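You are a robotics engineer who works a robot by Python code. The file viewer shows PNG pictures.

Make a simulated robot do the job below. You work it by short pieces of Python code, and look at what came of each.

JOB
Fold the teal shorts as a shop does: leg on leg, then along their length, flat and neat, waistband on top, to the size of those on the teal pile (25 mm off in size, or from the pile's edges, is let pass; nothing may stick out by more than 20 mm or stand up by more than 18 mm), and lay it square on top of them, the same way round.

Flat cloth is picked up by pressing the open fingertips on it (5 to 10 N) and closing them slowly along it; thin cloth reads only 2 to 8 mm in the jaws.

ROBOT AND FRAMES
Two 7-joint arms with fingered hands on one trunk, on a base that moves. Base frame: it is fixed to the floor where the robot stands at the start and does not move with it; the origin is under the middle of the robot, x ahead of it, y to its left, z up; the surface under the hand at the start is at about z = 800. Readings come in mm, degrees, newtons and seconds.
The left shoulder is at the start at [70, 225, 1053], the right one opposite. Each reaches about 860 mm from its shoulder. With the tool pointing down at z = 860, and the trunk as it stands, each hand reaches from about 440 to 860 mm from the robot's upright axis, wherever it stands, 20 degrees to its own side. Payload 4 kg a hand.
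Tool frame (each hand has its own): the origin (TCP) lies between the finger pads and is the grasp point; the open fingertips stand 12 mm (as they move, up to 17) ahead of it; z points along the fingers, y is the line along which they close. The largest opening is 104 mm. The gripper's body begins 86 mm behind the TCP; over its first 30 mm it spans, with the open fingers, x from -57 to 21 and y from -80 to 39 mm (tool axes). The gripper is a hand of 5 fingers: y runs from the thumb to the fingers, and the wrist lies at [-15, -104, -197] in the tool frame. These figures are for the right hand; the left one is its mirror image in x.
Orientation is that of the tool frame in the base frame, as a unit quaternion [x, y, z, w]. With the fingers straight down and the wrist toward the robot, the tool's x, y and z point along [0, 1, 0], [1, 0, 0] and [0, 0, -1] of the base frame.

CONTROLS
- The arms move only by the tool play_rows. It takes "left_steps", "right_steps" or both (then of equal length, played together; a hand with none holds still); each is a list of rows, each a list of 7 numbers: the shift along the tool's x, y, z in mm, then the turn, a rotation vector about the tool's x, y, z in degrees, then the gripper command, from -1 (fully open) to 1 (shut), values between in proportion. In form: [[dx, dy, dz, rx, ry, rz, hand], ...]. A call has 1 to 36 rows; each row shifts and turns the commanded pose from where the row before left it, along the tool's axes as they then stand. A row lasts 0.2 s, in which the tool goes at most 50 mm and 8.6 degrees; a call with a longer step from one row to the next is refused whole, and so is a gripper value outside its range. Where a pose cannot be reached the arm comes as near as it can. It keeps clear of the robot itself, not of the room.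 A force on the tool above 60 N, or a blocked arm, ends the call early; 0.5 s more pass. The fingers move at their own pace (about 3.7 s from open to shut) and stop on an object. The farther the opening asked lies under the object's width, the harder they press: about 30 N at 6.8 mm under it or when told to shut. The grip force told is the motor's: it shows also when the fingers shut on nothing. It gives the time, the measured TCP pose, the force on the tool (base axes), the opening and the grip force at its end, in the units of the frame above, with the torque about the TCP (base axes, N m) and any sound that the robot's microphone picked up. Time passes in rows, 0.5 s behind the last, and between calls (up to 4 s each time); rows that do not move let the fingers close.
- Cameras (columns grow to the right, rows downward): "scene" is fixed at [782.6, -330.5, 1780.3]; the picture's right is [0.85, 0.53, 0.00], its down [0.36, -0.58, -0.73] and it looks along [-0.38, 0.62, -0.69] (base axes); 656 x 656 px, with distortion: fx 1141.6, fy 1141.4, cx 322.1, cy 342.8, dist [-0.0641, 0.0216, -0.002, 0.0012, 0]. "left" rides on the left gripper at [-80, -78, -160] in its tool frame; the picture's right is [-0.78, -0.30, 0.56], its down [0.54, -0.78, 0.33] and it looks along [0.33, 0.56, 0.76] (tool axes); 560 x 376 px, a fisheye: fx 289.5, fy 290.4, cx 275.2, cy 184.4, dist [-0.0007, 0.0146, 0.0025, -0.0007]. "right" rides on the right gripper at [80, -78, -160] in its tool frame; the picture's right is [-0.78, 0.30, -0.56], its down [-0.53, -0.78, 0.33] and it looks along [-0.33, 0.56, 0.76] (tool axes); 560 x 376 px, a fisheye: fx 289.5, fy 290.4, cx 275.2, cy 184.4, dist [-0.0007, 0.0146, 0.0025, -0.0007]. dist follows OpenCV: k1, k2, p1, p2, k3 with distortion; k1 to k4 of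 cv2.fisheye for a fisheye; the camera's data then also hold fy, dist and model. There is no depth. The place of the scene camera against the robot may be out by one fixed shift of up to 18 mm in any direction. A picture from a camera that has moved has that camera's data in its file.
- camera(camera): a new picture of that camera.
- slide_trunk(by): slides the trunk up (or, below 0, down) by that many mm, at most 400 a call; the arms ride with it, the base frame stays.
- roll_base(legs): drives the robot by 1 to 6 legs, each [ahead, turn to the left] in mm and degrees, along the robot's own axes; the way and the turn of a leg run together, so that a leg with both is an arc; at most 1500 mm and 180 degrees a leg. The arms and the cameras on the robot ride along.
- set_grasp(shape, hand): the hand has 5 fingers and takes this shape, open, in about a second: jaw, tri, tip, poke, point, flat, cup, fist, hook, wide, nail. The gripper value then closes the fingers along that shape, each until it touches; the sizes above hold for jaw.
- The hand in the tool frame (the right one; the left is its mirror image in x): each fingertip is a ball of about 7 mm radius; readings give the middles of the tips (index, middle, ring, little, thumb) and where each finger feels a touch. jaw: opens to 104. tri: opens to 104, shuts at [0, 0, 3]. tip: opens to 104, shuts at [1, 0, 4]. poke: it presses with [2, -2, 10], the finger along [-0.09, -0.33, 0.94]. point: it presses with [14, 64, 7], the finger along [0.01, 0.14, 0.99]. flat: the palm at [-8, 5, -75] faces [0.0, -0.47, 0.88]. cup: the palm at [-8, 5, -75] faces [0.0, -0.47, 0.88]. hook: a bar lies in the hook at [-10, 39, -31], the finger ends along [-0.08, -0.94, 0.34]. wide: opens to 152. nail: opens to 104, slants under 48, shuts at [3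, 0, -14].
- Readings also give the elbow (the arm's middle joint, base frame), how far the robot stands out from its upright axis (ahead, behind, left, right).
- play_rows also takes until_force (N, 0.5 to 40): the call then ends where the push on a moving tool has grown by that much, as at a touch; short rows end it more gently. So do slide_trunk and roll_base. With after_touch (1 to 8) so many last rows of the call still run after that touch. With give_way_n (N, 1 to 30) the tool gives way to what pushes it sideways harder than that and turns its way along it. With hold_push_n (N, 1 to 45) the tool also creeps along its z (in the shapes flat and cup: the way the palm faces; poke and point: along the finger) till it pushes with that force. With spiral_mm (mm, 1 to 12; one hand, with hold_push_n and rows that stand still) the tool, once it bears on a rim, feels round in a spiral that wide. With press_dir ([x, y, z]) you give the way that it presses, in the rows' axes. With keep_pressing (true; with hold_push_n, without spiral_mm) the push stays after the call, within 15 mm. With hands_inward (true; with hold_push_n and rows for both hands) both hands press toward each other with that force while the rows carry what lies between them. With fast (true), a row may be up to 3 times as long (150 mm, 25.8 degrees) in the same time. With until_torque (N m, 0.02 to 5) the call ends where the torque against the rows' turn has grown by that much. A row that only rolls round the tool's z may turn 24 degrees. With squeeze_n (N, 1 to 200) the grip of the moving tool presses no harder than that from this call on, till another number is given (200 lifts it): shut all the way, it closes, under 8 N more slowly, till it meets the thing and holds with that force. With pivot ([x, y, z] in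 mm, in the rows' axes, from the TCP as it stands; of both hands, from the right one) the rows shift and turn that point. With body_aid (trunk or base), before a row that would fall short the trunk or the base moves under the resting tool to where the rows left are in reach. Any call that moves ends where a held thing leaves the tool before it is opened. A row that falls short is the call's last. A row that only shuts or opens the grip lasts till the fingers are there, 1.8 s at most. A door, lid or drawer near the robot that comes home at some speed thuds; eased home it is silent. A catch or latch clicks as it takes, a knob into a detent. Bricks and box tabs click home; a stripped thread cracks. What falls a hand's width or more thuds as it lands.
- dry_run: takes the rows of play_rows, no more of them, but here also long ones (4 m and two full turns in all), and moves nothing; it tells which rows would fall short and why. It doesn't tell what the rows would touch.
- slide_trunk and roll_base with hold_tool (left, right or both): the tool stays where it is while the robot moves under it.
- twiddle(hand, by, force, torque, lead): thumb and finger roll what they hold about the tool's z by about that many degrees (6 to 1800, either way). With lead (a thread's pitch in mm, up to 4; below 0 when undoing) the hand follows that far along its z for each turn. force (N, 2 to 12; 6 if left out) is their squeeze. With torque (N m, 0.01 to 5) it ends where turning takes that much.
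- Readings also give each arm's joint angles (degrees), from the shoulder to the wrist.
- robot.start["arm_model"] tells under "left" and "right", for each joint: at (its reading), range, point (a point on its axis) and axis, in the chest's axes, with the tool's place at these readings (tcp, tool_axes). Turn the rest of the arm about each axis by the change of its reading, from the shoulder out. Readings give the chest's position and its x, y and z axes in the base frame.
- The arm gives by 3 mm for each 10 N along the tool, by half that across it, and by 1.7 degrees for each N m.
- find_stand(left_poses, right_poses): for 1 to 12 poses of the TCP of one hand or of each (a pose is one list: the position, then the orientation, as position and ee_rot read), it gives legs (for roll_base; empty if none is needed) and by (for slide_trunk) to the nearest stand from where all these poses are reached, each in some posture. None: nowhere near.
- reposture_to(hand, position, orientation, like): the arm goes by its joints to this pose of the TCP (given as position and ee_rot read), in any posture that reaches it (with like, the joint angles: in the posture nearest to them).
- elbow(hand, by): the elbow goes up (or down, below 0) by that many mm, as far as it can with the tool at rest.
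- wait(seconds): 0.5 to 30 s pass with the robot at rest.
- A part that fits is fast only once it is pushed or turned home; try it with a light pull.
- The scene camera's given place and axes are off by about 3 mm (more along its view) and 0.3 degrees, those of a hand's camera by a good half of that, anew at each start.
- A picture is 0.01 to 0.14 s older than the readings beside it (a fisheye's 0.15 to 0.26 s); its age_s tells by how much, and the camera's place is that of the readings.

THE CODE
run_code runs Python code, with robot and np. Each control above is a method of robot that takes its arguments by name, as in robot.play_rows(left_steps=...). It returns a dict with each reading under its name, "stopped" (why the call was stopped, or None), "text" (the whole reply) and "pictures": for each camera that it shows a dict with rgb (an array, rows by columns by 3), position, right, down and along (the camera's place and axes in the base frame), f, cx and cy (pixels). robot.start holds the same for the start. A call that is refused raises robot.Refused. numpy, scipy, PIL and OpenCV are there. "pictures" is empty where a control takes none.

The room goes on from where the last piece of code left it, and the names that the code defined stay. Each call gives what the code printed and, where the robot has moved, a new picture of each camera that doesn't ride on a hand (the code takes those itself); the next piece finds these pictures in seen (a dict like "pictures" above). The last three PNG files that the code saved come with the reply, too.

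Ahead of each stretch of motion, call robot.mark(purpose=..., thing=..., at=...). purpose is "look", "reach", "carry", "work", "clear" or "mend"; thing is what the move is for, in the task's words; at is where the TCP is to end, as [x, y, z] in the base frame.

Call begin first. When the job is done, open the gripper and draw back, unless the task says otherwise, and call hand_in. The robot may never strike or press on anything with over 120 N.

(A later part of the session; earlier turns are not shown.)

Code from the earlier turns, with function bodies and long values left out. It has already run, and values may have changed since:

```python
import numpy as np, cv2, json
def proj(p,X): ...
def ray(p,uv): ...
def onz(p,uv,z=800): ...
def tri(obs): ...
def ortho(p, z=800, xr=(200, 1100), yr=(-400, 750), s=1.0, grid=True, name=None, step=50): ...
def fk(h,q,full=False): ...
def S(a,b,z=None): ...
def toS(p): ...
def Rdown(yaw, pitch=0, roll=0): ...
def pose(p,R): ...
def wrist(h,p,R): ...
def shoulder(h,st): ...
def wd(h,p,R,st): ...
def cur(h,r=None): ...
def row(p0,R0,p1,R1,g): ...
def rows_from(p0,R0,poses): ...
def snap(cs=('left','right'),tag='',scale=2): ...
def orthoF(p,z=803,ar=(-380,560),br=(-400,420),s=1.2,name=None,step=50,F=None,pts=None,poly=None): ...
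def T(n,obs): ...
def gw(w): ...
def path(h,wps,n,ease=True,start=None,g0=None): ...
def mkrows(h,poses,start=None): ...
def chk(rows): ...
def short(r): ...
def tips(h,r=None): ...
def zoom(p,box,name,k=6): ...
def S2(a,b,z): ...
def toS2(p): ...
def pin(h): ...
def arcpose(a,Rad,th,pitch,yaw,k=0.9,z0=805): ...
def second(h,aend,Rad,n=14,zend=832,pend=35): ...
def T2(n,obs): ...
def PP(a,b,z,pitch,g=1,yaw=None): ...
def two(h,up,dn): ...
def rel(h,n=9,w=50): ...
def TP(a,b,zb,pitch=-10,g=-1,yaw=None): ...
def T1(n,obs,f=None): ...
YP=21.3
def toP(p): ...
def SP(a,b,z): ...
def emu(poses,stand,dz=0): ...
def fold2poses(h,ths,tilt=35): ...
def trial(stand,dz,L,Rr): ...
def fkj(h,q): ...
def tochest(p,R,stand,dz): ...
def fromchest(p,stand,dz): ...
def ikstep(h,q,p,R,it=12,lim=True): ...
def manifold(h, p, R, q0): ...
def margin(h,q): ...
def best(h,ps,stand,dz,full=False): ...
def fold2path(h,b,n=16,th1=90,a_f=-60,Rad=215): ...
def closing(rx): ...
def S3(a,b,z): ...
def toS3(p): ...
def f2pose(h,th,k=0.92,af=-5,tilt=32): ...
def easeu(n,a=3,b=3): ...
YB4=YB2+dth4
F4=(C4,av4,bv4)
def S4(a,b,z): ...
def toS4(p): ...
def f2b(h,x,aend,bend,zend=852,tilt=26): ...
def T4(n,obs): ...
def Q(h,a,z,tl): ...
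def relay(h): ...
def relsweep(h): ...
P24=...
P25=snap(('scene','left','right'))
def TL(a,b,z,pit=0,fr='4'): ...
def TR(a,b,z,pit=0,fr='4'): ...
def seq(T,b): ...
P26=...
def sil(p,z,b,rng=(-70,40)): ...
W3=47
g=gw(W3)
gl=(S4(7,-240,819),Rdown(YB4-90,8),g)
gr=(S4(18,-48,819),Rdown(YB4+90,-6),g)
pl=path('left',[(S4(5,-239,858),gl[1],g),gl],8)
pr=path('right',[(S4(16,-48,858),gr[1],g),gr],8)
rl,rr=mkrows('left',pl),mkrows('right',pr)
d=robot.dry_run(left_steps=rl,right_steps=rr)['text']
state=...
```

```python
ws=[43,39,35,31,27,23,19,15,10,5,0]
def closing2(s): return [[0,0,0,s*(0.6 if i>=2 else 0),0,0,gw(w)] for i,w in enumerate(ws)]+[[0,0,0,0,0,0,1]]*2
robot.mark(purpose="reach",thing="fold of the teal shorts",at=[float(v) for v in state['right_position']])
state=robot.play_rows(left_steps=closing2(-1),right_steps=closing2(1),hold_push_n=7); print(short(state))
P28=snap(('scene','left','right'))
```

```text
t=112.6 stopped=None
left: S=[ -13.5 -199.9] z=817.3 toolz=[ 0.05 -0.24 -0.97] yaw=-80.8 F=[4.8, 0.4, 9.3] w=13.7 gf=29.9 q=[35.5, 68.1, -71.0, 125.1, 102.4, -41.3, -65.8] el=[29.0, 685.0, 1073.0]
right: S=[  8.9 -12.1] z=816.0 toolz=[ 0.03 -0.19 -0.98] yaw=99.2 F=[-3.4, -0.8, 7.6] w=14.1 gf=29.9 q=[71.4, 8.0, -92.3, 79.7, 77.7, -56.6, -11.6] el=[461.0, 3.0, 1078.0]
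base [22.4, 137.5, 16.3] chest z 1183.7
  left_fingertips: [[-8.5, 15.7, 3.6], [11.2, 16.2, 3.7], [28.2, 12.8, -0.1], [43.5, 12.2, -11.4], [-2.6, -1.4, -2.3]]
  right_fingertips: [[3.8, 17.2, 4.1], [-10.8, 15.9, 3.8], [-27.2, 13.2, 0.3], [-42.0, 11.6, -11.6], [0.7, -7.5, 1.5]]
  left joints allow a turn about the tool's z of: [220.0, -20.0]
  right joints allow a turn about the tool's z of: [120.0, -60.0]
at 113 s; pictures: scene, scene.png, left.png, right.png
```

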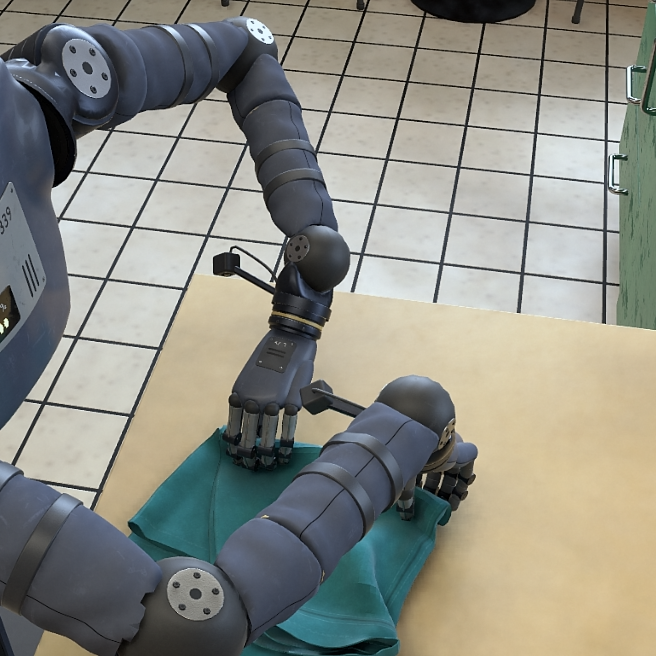

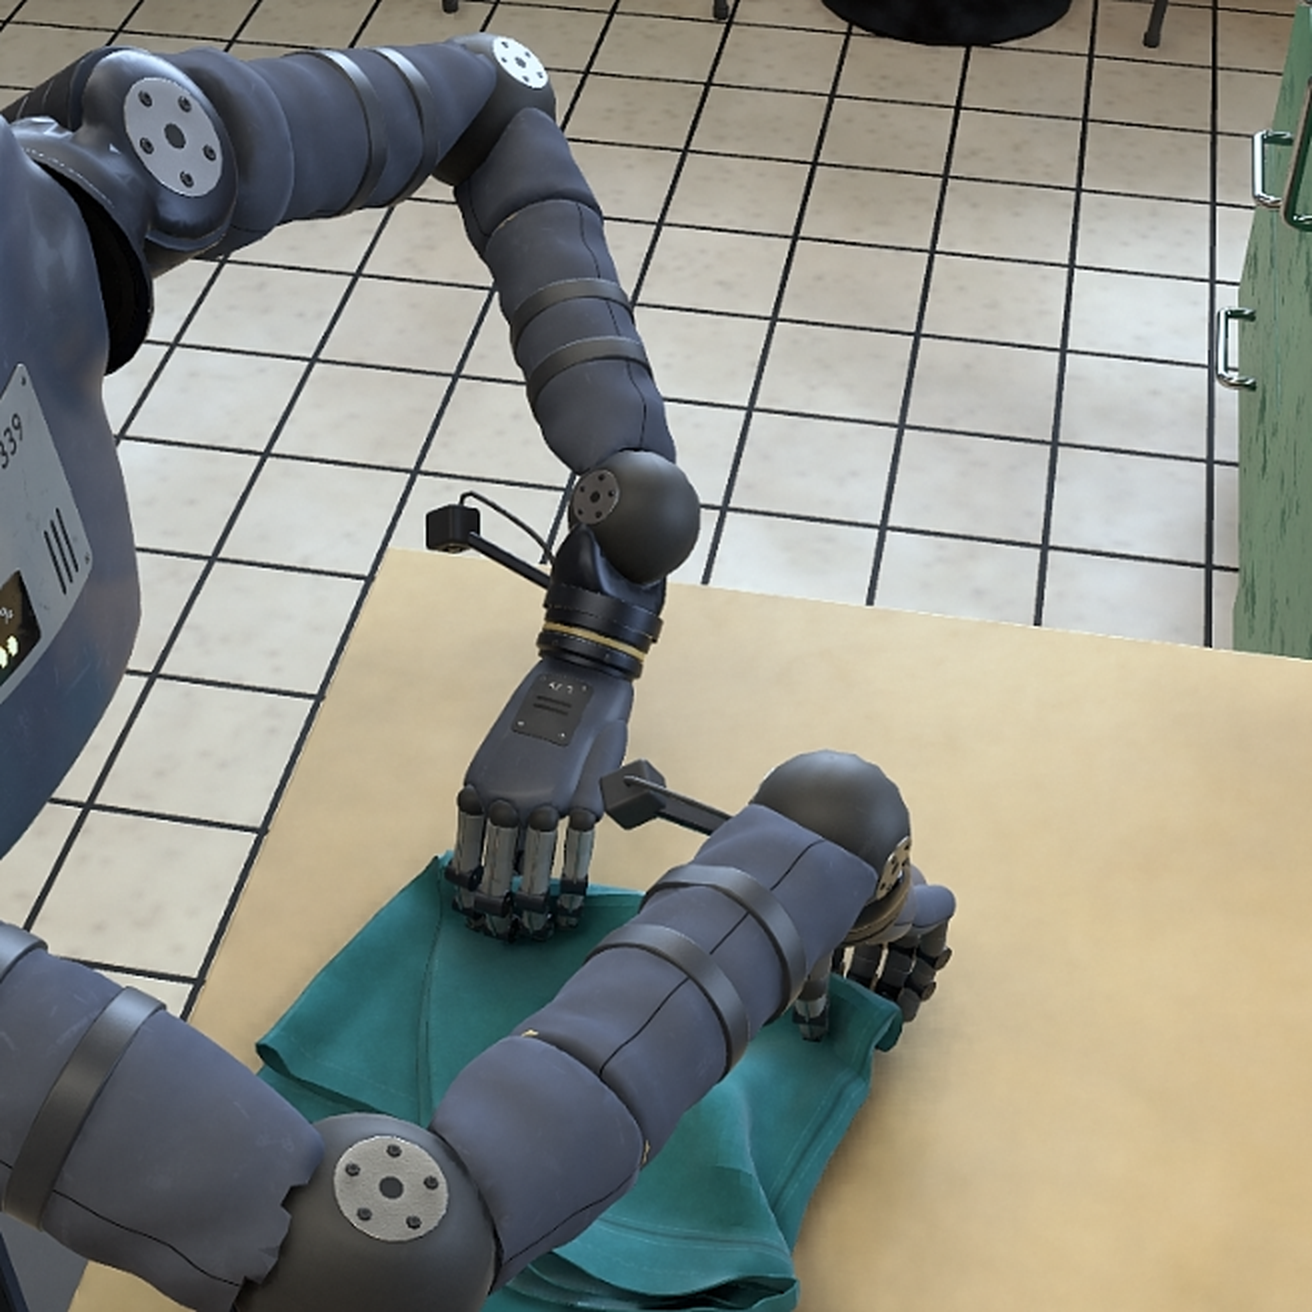

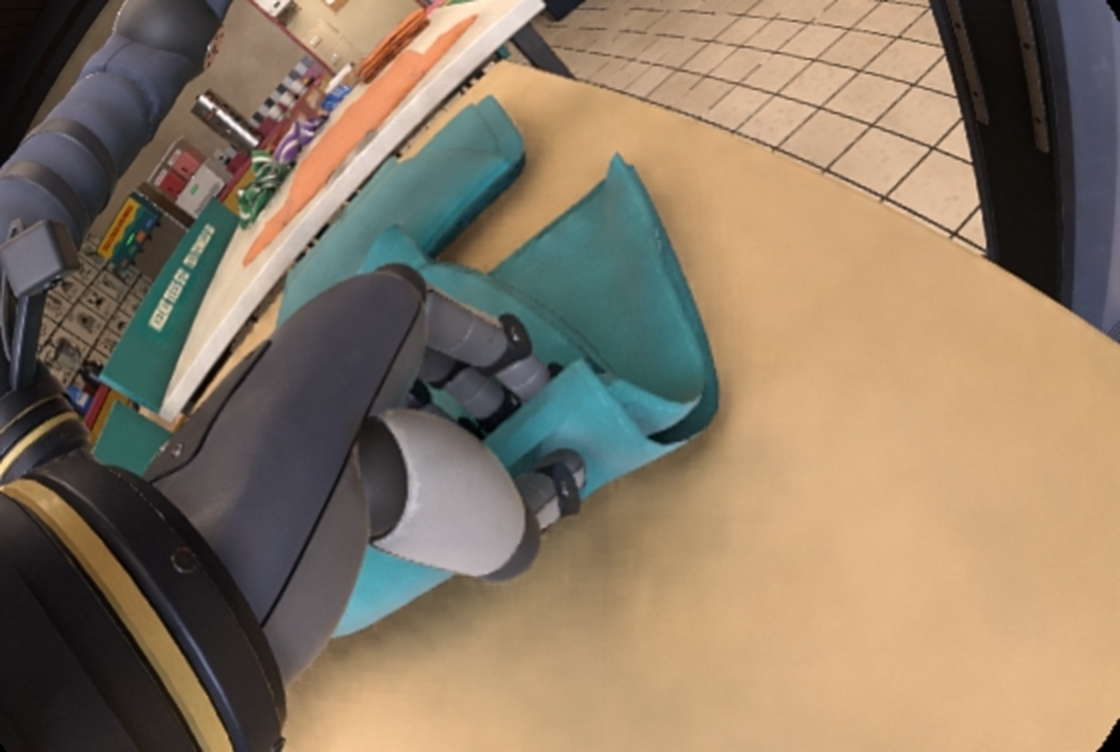

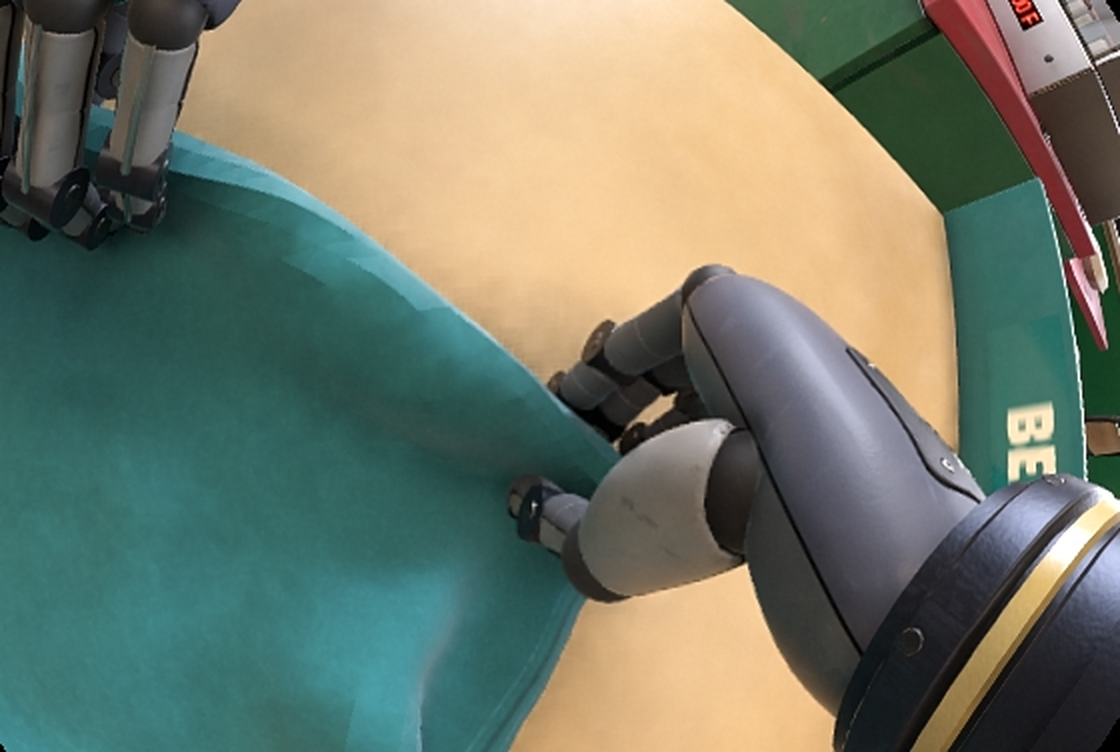

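```python
print(toS4(state['left_position']),toS4(state['right_position']))
def HL(a,z,pit,db=0): return (S4(a-4,-238+db,z),Rdown(YB4-90,pit),1)
def HR(a,z,pit,db=0): return (S4(a+4,-49+db,z),Rdown(YB4+90,-pit),1)
pl=path('left',[HL(38,890,13),HL(100,1015,8,8),HL(175,1112,3,15)],17,g0=1)
pr=path('right',[HR(38,890,11),HR(100,1015,7,8),HR(175,1112,3,15)],17,g0=1)
rl,rr=mkrows('left',pl),mkrows('right',pr); print(chk(rl),chk(rr))
d=robot.dry_run(left_steps=rl,right_steps=rr)['text']; print(d.split('\n')[0])
if d.startswith('every row'):
    robot.mark(purpose="carry",thing="folded teal shorts",at=[float(v) for v in pr[-1][0]])
    state=robot.play_rows(left_steps=rl,right_steps=rr); print(short(state))
    P29=snap(('scene','left','right'))
```

```text
[  10.8 -238.2] [ 17.8 -49.3]
(np.float64(22.5), np.float64(0.9)) (np.float64(22.6), np.float64(0.7))
every row is in reach
t=116.5 stopped=None
left: S=[ 147.8 -197.9] z=1105.6 toolz=[ 0.   -0.05 -1.  ] yaw=-81.0 F=[3.4, 0.2, -2.0] w=7.6 gf=30.0 q=[86.1, 27.5, -61.1, 129.6, 100.8, -73.5, 6.9] el=[279.0, 589.0, 1173.0]
right: S=[170.1  -9. ] z=1108.4 toolz=[ 0.   -0.06 -1.  ] yaw=99.2 F=[-4.5, -1.0, -0.6] w=11.0 gf=30.3 q=[91.7, 36.8, -69.4, 101.2, 105.9, -78.8, -16.3] el=[469.1, -157.0, 1199.0]
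base [22.4, 137.5, 16.3] chest z 1183.7
  left_fingertips: [[-8.9, 15.6, 4.3], [12.4, 13.1, 4.7], [26.6, 10.5, -0.8], [43.1, 9.4, -12.8], [-3.0, -2.4, -1.5]]
  right_fingertips: [[0.2, 15.8, 4.9], [-12.0, 13.7, 3.9], [-27.8, 9.3, -1.3], [-41.7, 9.6, -11.6], [3.0, -6.7, 1.1]]
  left joints allow a turn about the tool's z of: [180.0, -200.0]
  right joints allow a turn about the tool's z of: [210.0, -140.0]
at 118 s; pictures: scene, scene.png, left.png, right.png
```

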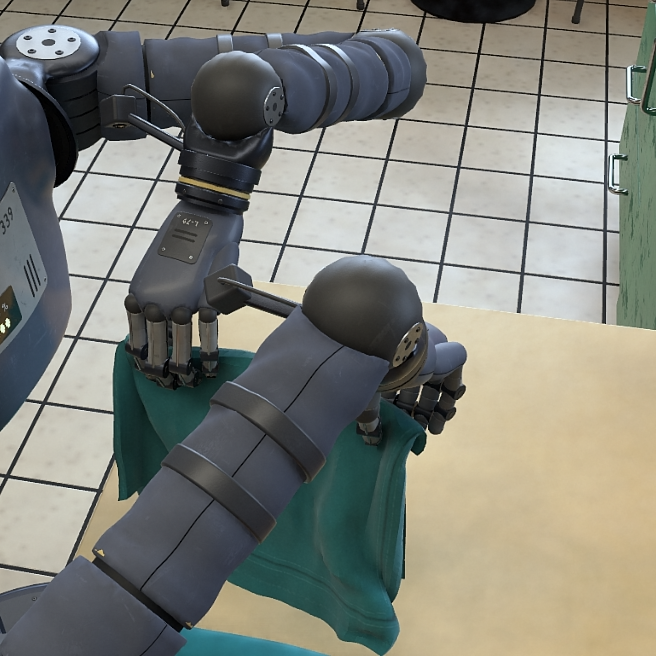

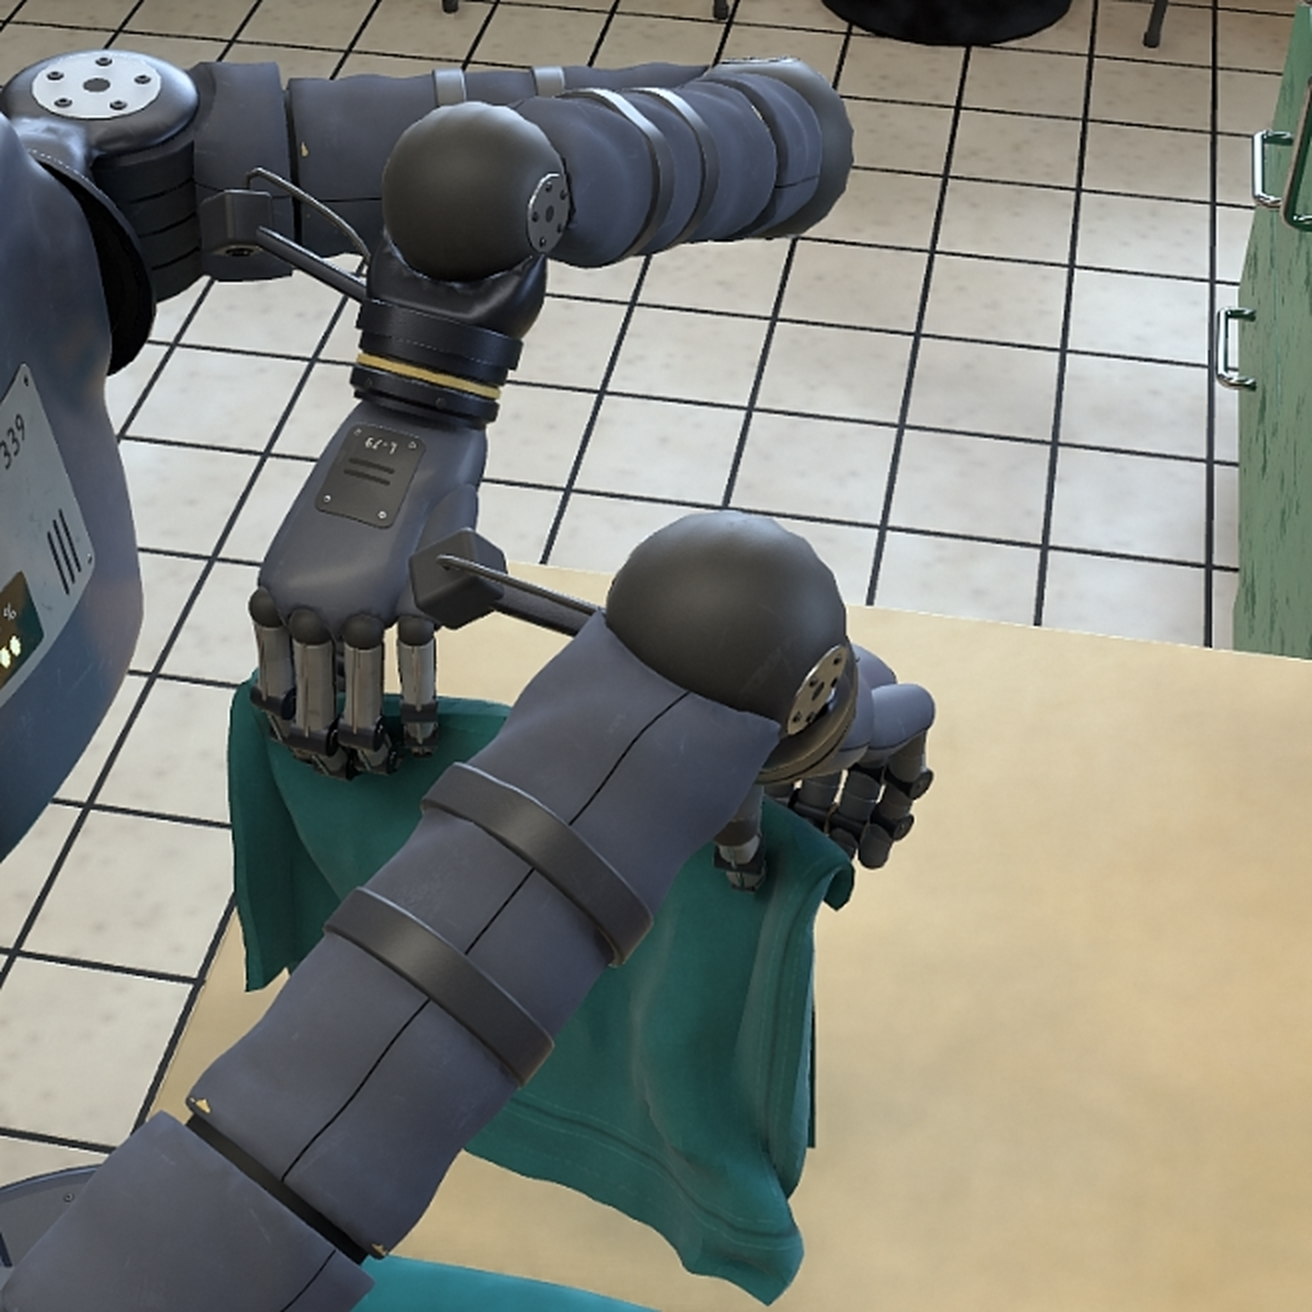

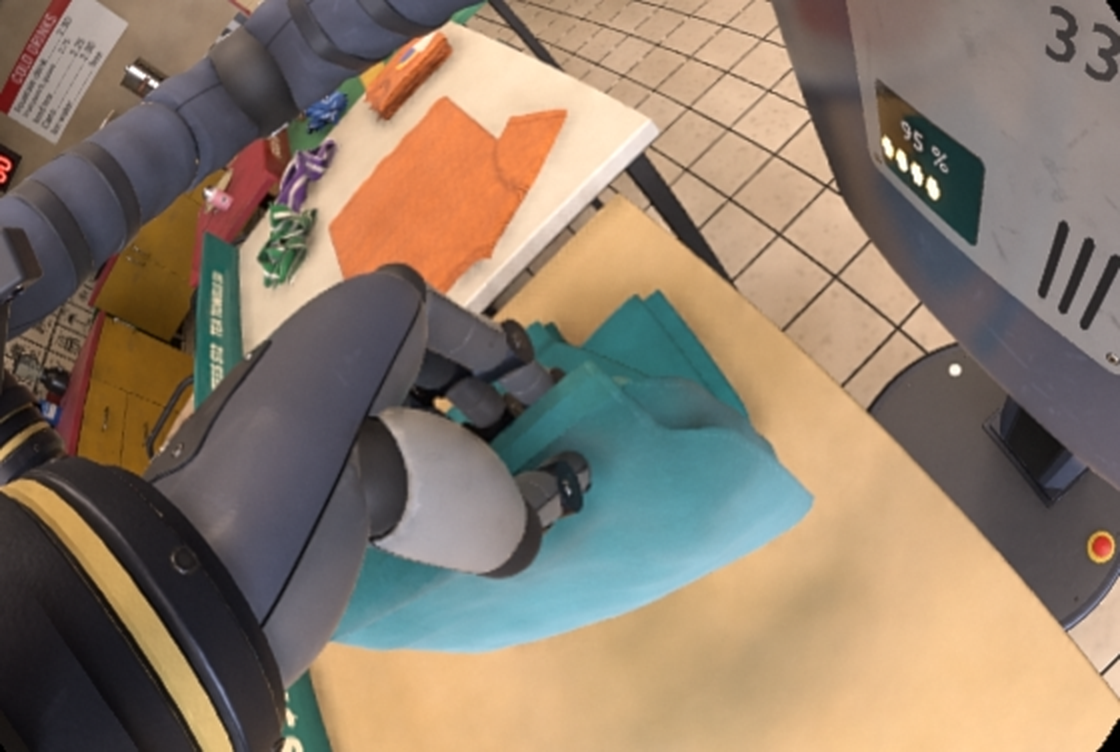

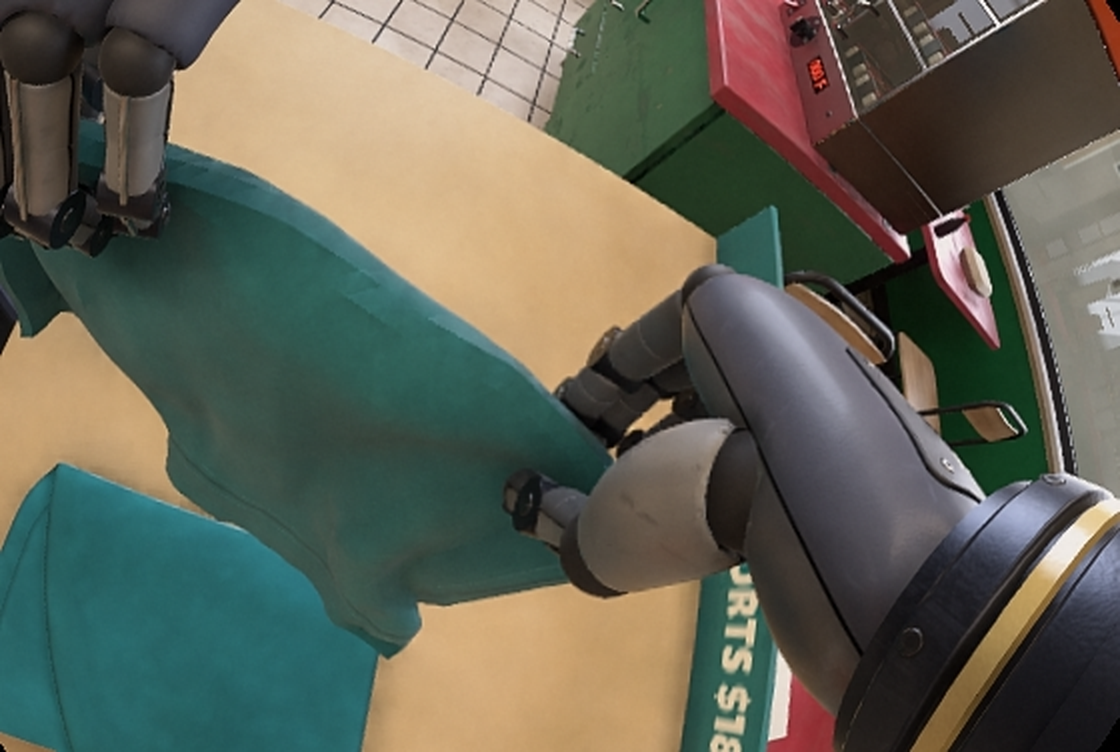

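```python
print(toS4(state['left_position']),toS4(state['right_position']))
T4('waist far tip',[(P29['scene'],(770,1305)),(P29['right'],(388,657))])
T4('hem near',[(P29['scene'],(248,990)),(P29['right'],(25,337))])
T4('far edge dent',[(P29['scene'],(790,1197)),(P29['right'],(418,603))])
for z in (850,860,870): print(z,toS4(onz(P29['right'],(167/2,470/2),z)),toS4(onz(P29['right'],(280/2,555/2),z)),toS4(onz(P29['scene'],(600/2,1207/2),z)))
for z in (900,920,940): print('hem',z,toS4(onz(P29['left'],(813/2,497/2),z)),toS4(onz(P29['scene'],(815/2,1147/2),z)),toS4(onz(P29['scene'],(290/2,970/2),z)))
zoom(P29['scene'],(220,380,480,656),'a.png',5); zoom(P29['left'],(220,150,430,340),'b.png',6)
```

```text
[ 171.4 -223.2] [178.2 -33.1]
waist far tip [550.5 141.6 921.5] [258.4   6.8] [0.5, 0.5]
hem near [269.9 143.4 948.2] [ 212.7 -270.1] [1.1, 1.1]
far edge dent [539.1 177.3 949. ] [221.4   1.1] [0.3, 0.3]
850 [ 219.1 -170.3] [229.  -72.1] [197.9 -99.4]
860 [ 219.7 -168.9] [229.5 -73. ] [203.9 -96.6]
870 [ 220.4 -167.5] [229.9 -73.9] [210.  -93.8]
hem 900 [ 175.9 -278.6] [159.2  -6.7] [ 161.4 -283.1]
hem 920 [ 171.  -279.9] [172.9  -2.9] [ 175.1 -273. ]
hem 940 [ 166.1 -281.2] [186.6   1. ] [ 188.7 -262.9]
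at 118 s; pictures: a.png, b.png
```

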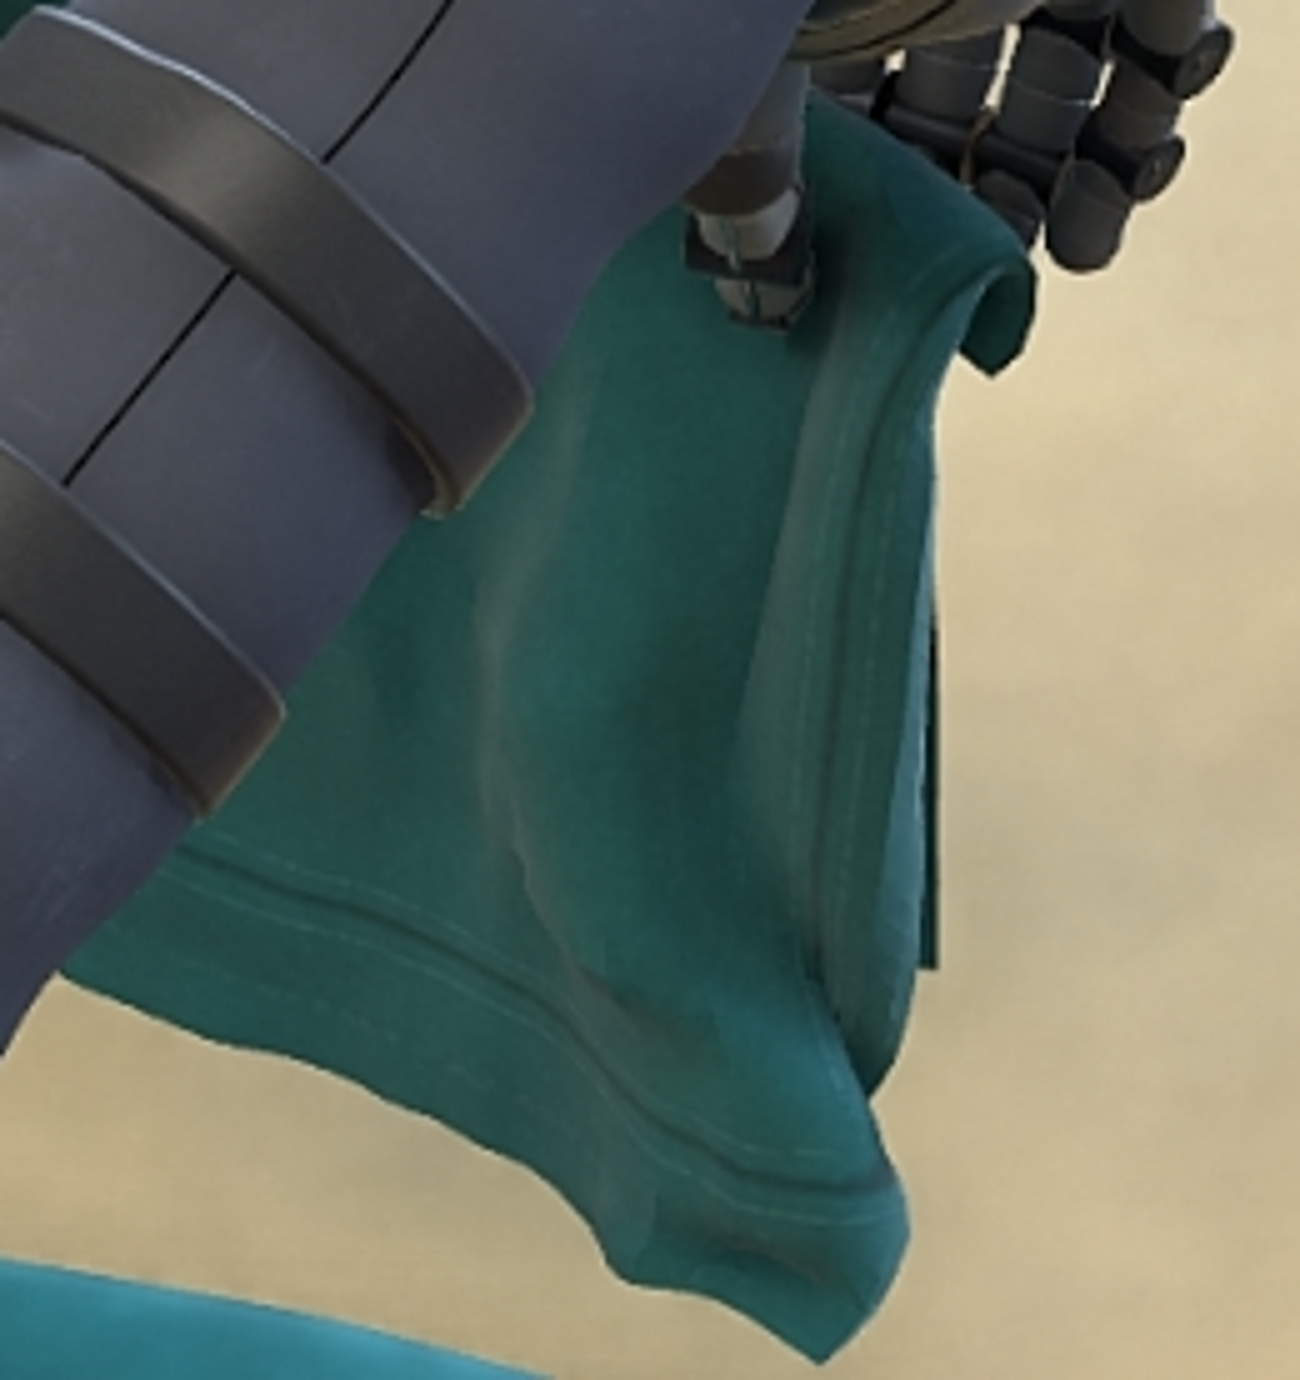

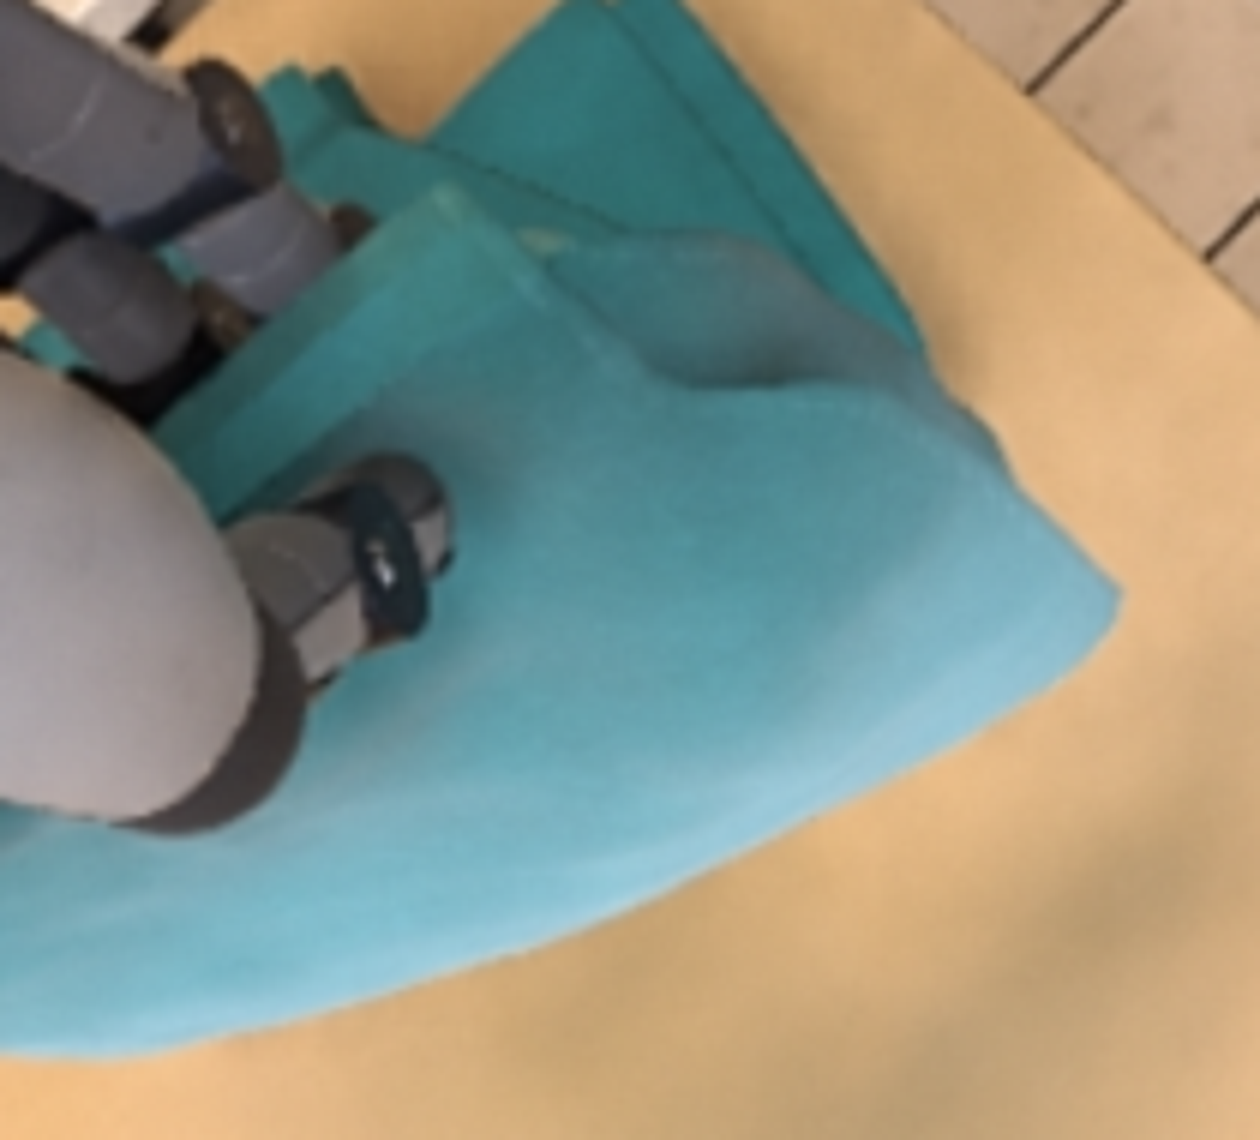

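```python
def PL(a,z,pit,g=1,db=0): return (SP(a-3.5,-235.5+db,z),Rdown(YP-90,pit),g)
def PR(a,z,pit,g=1,db=0): return (SP(a+3.5,-47+db,z),Rdown(YP+90,-pit),g)
def layseq(Pf,T=55): return [Pf(140,1105,3),Pf(265,1080,3),Pf(240,1020,12),Pf(130,930,32),Pf(35,860,T),Pf(-20,870,T),Pf(-30,950,25)]
x0,y0,h0=state['robot x, y, heading']
for hd in (6,2,-2,-6):
  for dz in (0,):
    L=[(*emu([(*cur('left'),1)],(x0,y0,hd))[0],)]; 
    r=robot.dry_run(left_steps=mkrows('left',emu(layseq(PL),(x0,y0,hd),dz)),right_steps=mkrows('right',emu(layseq(PR),(x0,y0,hd),dz)))
    print(hd,dz,' | '.join(l[:150] for l in r['text'].split('\n') if 'fingertips' not in l))
for hd in (2,-2):
  print(hd,[ (best('left',a,(x0,y0,hd),130),best('right',b,(x0,y0,hd),130)) for a,b in zip(layseq(PL),layseq(PR))])
print(toP(state['left_position']),toP(state['right_position']))
```

```text
6 0 left hand would fall short: row 7 (row 7: joint 4 at its end (1 is at the shoulder); short by 7.0 mm and 2.0 degrees; the last pose is in reach with t
2 0 left hand would fall short: row 7 (row 7: joint 4 at its end (1 is at the shoulder); short by 23.0 mm and 8.0 degrees; the last pose is in reach with 
-2 0 left hand would fall short: row 7 (row 7: joint 4 at its end (1 is at the shoulder); short by 32.0 mm and 12.0 degrees; the last pose is in reach with
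-6 0 left hand would fall short: row 7 (row 7: joint 4 at its end (1 is at the shoulder); short by 39.0 mm and 15.0 degrees; the last pose is in reach with
2 [('31/402', '31/528'), ('11/510', '24/570'), ('20/452', '34/538'), ('46/337', '40/495'), ('54/362', '22/533'), ('51/336', '15/549'), ('D219', '31/505')]
-2 [('35/388', '29/544'), ('16/496', '23/584'), ('24/438', '33/554'), ('50/324', '40/511'), ('54/353', '17/547'), ('46/328', '9/564'), ('D205', '26/521')]
[ -86.8 -229.5] [-39.7 -45.2]
at 120 s; pictures: scene
```

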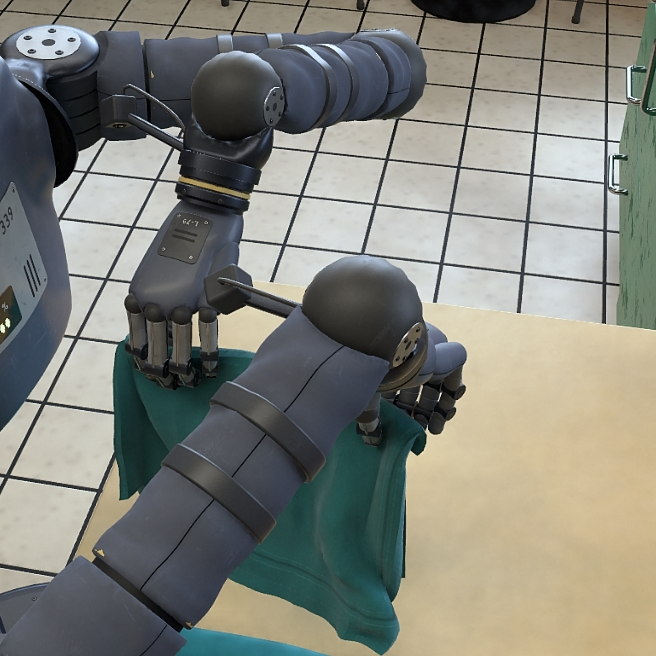

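```python
import inspect
print(short(state))
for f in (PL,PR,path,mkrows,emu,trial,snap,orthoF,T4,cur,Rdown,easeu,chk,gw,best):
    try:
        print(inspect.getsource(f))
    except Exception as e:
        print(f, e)
print(layseq)
P30=snap(('scene','left','right'))
```

```text
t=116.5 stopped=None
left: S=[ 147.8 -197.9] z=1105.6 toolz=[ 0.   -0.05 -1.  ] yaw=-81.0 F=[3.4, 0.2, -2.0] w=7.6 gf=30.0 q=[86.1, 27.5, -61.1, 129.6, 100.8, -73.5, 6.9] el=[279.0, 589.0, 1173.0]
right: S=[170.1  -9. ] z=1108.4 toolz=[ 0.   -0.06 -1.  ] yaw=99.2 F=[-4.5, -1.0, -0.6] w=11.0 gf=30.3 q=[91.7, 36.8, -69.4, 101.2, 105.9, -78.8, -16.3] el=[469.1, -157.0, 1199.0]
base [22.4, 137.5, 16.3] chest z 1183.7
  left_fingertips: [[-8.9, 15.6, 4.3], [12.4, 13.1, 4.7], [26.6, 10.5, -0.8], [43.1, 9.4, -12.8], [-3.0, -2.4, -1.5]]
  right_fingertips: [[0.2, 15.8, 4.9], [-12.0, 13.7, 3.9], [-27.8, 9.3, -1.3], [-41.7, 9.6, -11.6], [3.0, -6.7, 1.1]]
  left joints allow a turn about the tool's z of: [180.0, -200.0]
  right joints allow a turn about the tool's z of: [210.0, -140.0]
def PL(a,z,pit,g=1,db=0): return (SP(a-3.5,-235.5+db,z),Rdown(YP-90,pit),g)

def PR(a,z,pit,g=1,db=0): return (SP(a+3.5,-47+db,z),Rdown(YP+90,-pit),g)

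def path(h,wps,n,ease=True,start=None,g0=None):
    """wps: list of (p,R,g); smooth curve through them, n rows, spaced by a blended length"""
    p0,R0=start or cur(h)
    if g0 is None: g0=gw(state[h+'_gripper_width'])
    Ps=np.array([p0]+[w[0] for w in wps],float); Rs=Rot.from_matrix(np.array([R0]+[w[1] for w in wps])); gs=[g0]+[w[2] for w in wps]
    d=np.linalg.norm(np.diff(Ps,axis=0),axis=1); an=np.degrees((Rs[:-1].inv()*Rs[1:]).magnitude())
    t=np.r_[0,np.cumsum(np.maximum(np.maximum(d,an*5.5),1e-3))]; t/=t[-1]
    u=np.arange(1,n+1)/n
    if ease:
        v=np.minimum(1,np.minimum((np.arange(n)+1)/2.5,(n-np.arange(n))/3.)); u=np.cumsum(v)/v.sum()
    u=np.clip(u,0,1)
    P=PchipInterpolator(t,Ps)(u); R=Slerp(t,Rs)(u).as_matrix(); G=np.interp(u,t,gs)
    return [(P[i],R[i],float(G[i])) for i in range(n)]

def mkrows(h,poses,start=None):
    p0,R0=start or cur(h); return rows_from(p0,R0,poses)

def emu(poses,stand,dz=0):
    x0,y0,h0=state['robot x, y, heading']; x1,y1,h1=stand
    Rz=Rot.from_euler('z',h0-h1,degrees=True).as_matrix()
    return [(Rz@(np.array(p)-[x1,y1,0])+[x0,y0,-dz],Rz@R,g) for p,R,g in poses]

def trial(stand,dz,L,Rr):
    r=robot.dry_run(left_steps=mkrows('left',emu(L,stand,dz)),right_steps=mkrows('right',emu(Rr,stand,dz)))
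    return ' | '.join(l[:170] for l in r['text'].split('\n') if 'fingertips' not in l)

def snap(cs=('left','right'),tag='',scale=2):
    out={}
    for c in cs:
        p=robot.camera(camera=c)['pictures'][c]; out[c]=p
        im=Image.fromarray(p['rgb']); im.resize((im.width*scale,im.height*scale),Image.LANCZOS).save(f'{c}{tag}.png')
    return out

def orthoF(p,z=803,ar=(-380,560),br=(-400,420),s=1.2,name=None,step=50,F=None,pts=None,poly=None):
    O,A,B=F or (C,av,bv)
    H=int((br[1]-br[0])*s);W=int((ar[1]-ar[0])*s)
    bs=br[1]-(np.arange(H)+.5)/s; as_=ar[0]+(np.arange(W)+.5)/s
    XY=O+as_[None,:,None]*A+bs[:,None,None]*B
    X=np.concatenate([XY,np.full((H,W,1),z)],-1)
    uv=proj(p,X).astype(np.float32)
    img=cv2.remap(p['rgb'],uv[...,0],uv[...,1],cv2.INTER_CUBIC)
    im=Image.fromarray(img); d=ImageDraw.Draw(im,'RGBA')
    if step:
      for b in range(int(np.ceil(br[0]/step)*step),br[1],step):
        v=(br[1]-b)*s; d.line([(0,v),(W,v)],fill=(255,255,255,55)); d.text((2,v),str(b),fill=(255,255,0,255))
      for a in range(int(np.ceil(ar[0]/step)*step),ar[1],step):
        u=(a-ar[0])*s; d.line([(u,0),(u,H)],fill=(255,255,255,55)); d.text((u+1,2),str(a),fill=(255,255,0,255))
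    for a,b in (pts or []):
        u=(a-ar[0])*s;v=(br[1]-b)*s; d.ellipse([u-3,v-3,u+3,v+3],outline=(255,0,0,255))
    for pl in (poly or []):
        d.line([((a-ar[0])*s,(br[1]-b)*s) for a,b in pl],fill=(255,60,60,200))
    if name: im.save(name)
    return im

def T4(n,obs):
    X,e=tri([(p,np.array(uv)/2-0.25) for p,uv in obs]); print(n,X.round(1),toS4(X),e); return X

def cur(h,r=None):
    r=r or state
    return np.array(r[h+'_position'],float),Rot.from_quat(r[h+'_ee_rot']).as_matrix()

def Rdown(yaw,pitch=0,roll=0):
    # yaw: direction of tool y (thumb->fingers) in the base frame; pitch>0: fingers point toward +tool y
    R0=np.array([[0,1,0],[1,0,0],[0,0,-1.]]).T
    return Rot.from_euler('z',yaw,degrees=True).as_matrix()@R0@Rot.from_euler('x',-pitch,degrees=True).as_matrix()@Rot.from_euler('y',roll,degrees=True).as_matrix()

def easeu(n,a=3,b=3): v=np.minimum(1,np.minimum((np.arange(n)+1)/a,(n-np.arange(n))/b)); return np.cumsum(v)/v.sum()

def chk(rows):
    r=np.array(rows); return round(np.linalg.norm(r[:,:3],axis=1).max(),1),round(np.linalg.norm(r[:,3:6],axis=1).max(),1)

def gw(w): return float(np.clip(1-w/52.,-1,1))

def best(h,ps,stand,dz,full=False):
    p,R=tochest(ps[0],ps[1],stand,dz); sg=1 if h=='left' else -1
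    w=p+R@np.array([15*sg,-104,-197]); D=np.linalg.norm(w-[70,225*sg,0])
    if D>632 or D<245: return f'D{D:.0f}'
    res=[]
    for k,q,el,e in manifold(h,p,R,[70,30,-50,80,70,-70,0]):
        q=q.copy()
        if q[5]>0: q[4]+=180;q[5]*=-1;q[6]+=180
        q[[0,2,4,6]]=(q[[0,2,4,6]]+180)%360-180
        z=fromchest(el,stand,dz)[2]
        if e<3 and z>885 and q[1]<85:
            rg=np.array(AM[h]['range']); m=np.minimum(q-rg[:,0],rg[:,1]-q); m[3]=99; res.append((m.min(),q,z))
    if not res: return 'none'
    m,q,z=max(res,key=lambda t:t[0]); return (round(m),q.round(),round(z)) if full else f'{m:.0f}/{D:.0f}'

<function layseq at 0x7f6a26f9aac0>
at 120 s; pictures: scene.png, left.png, right.png
```

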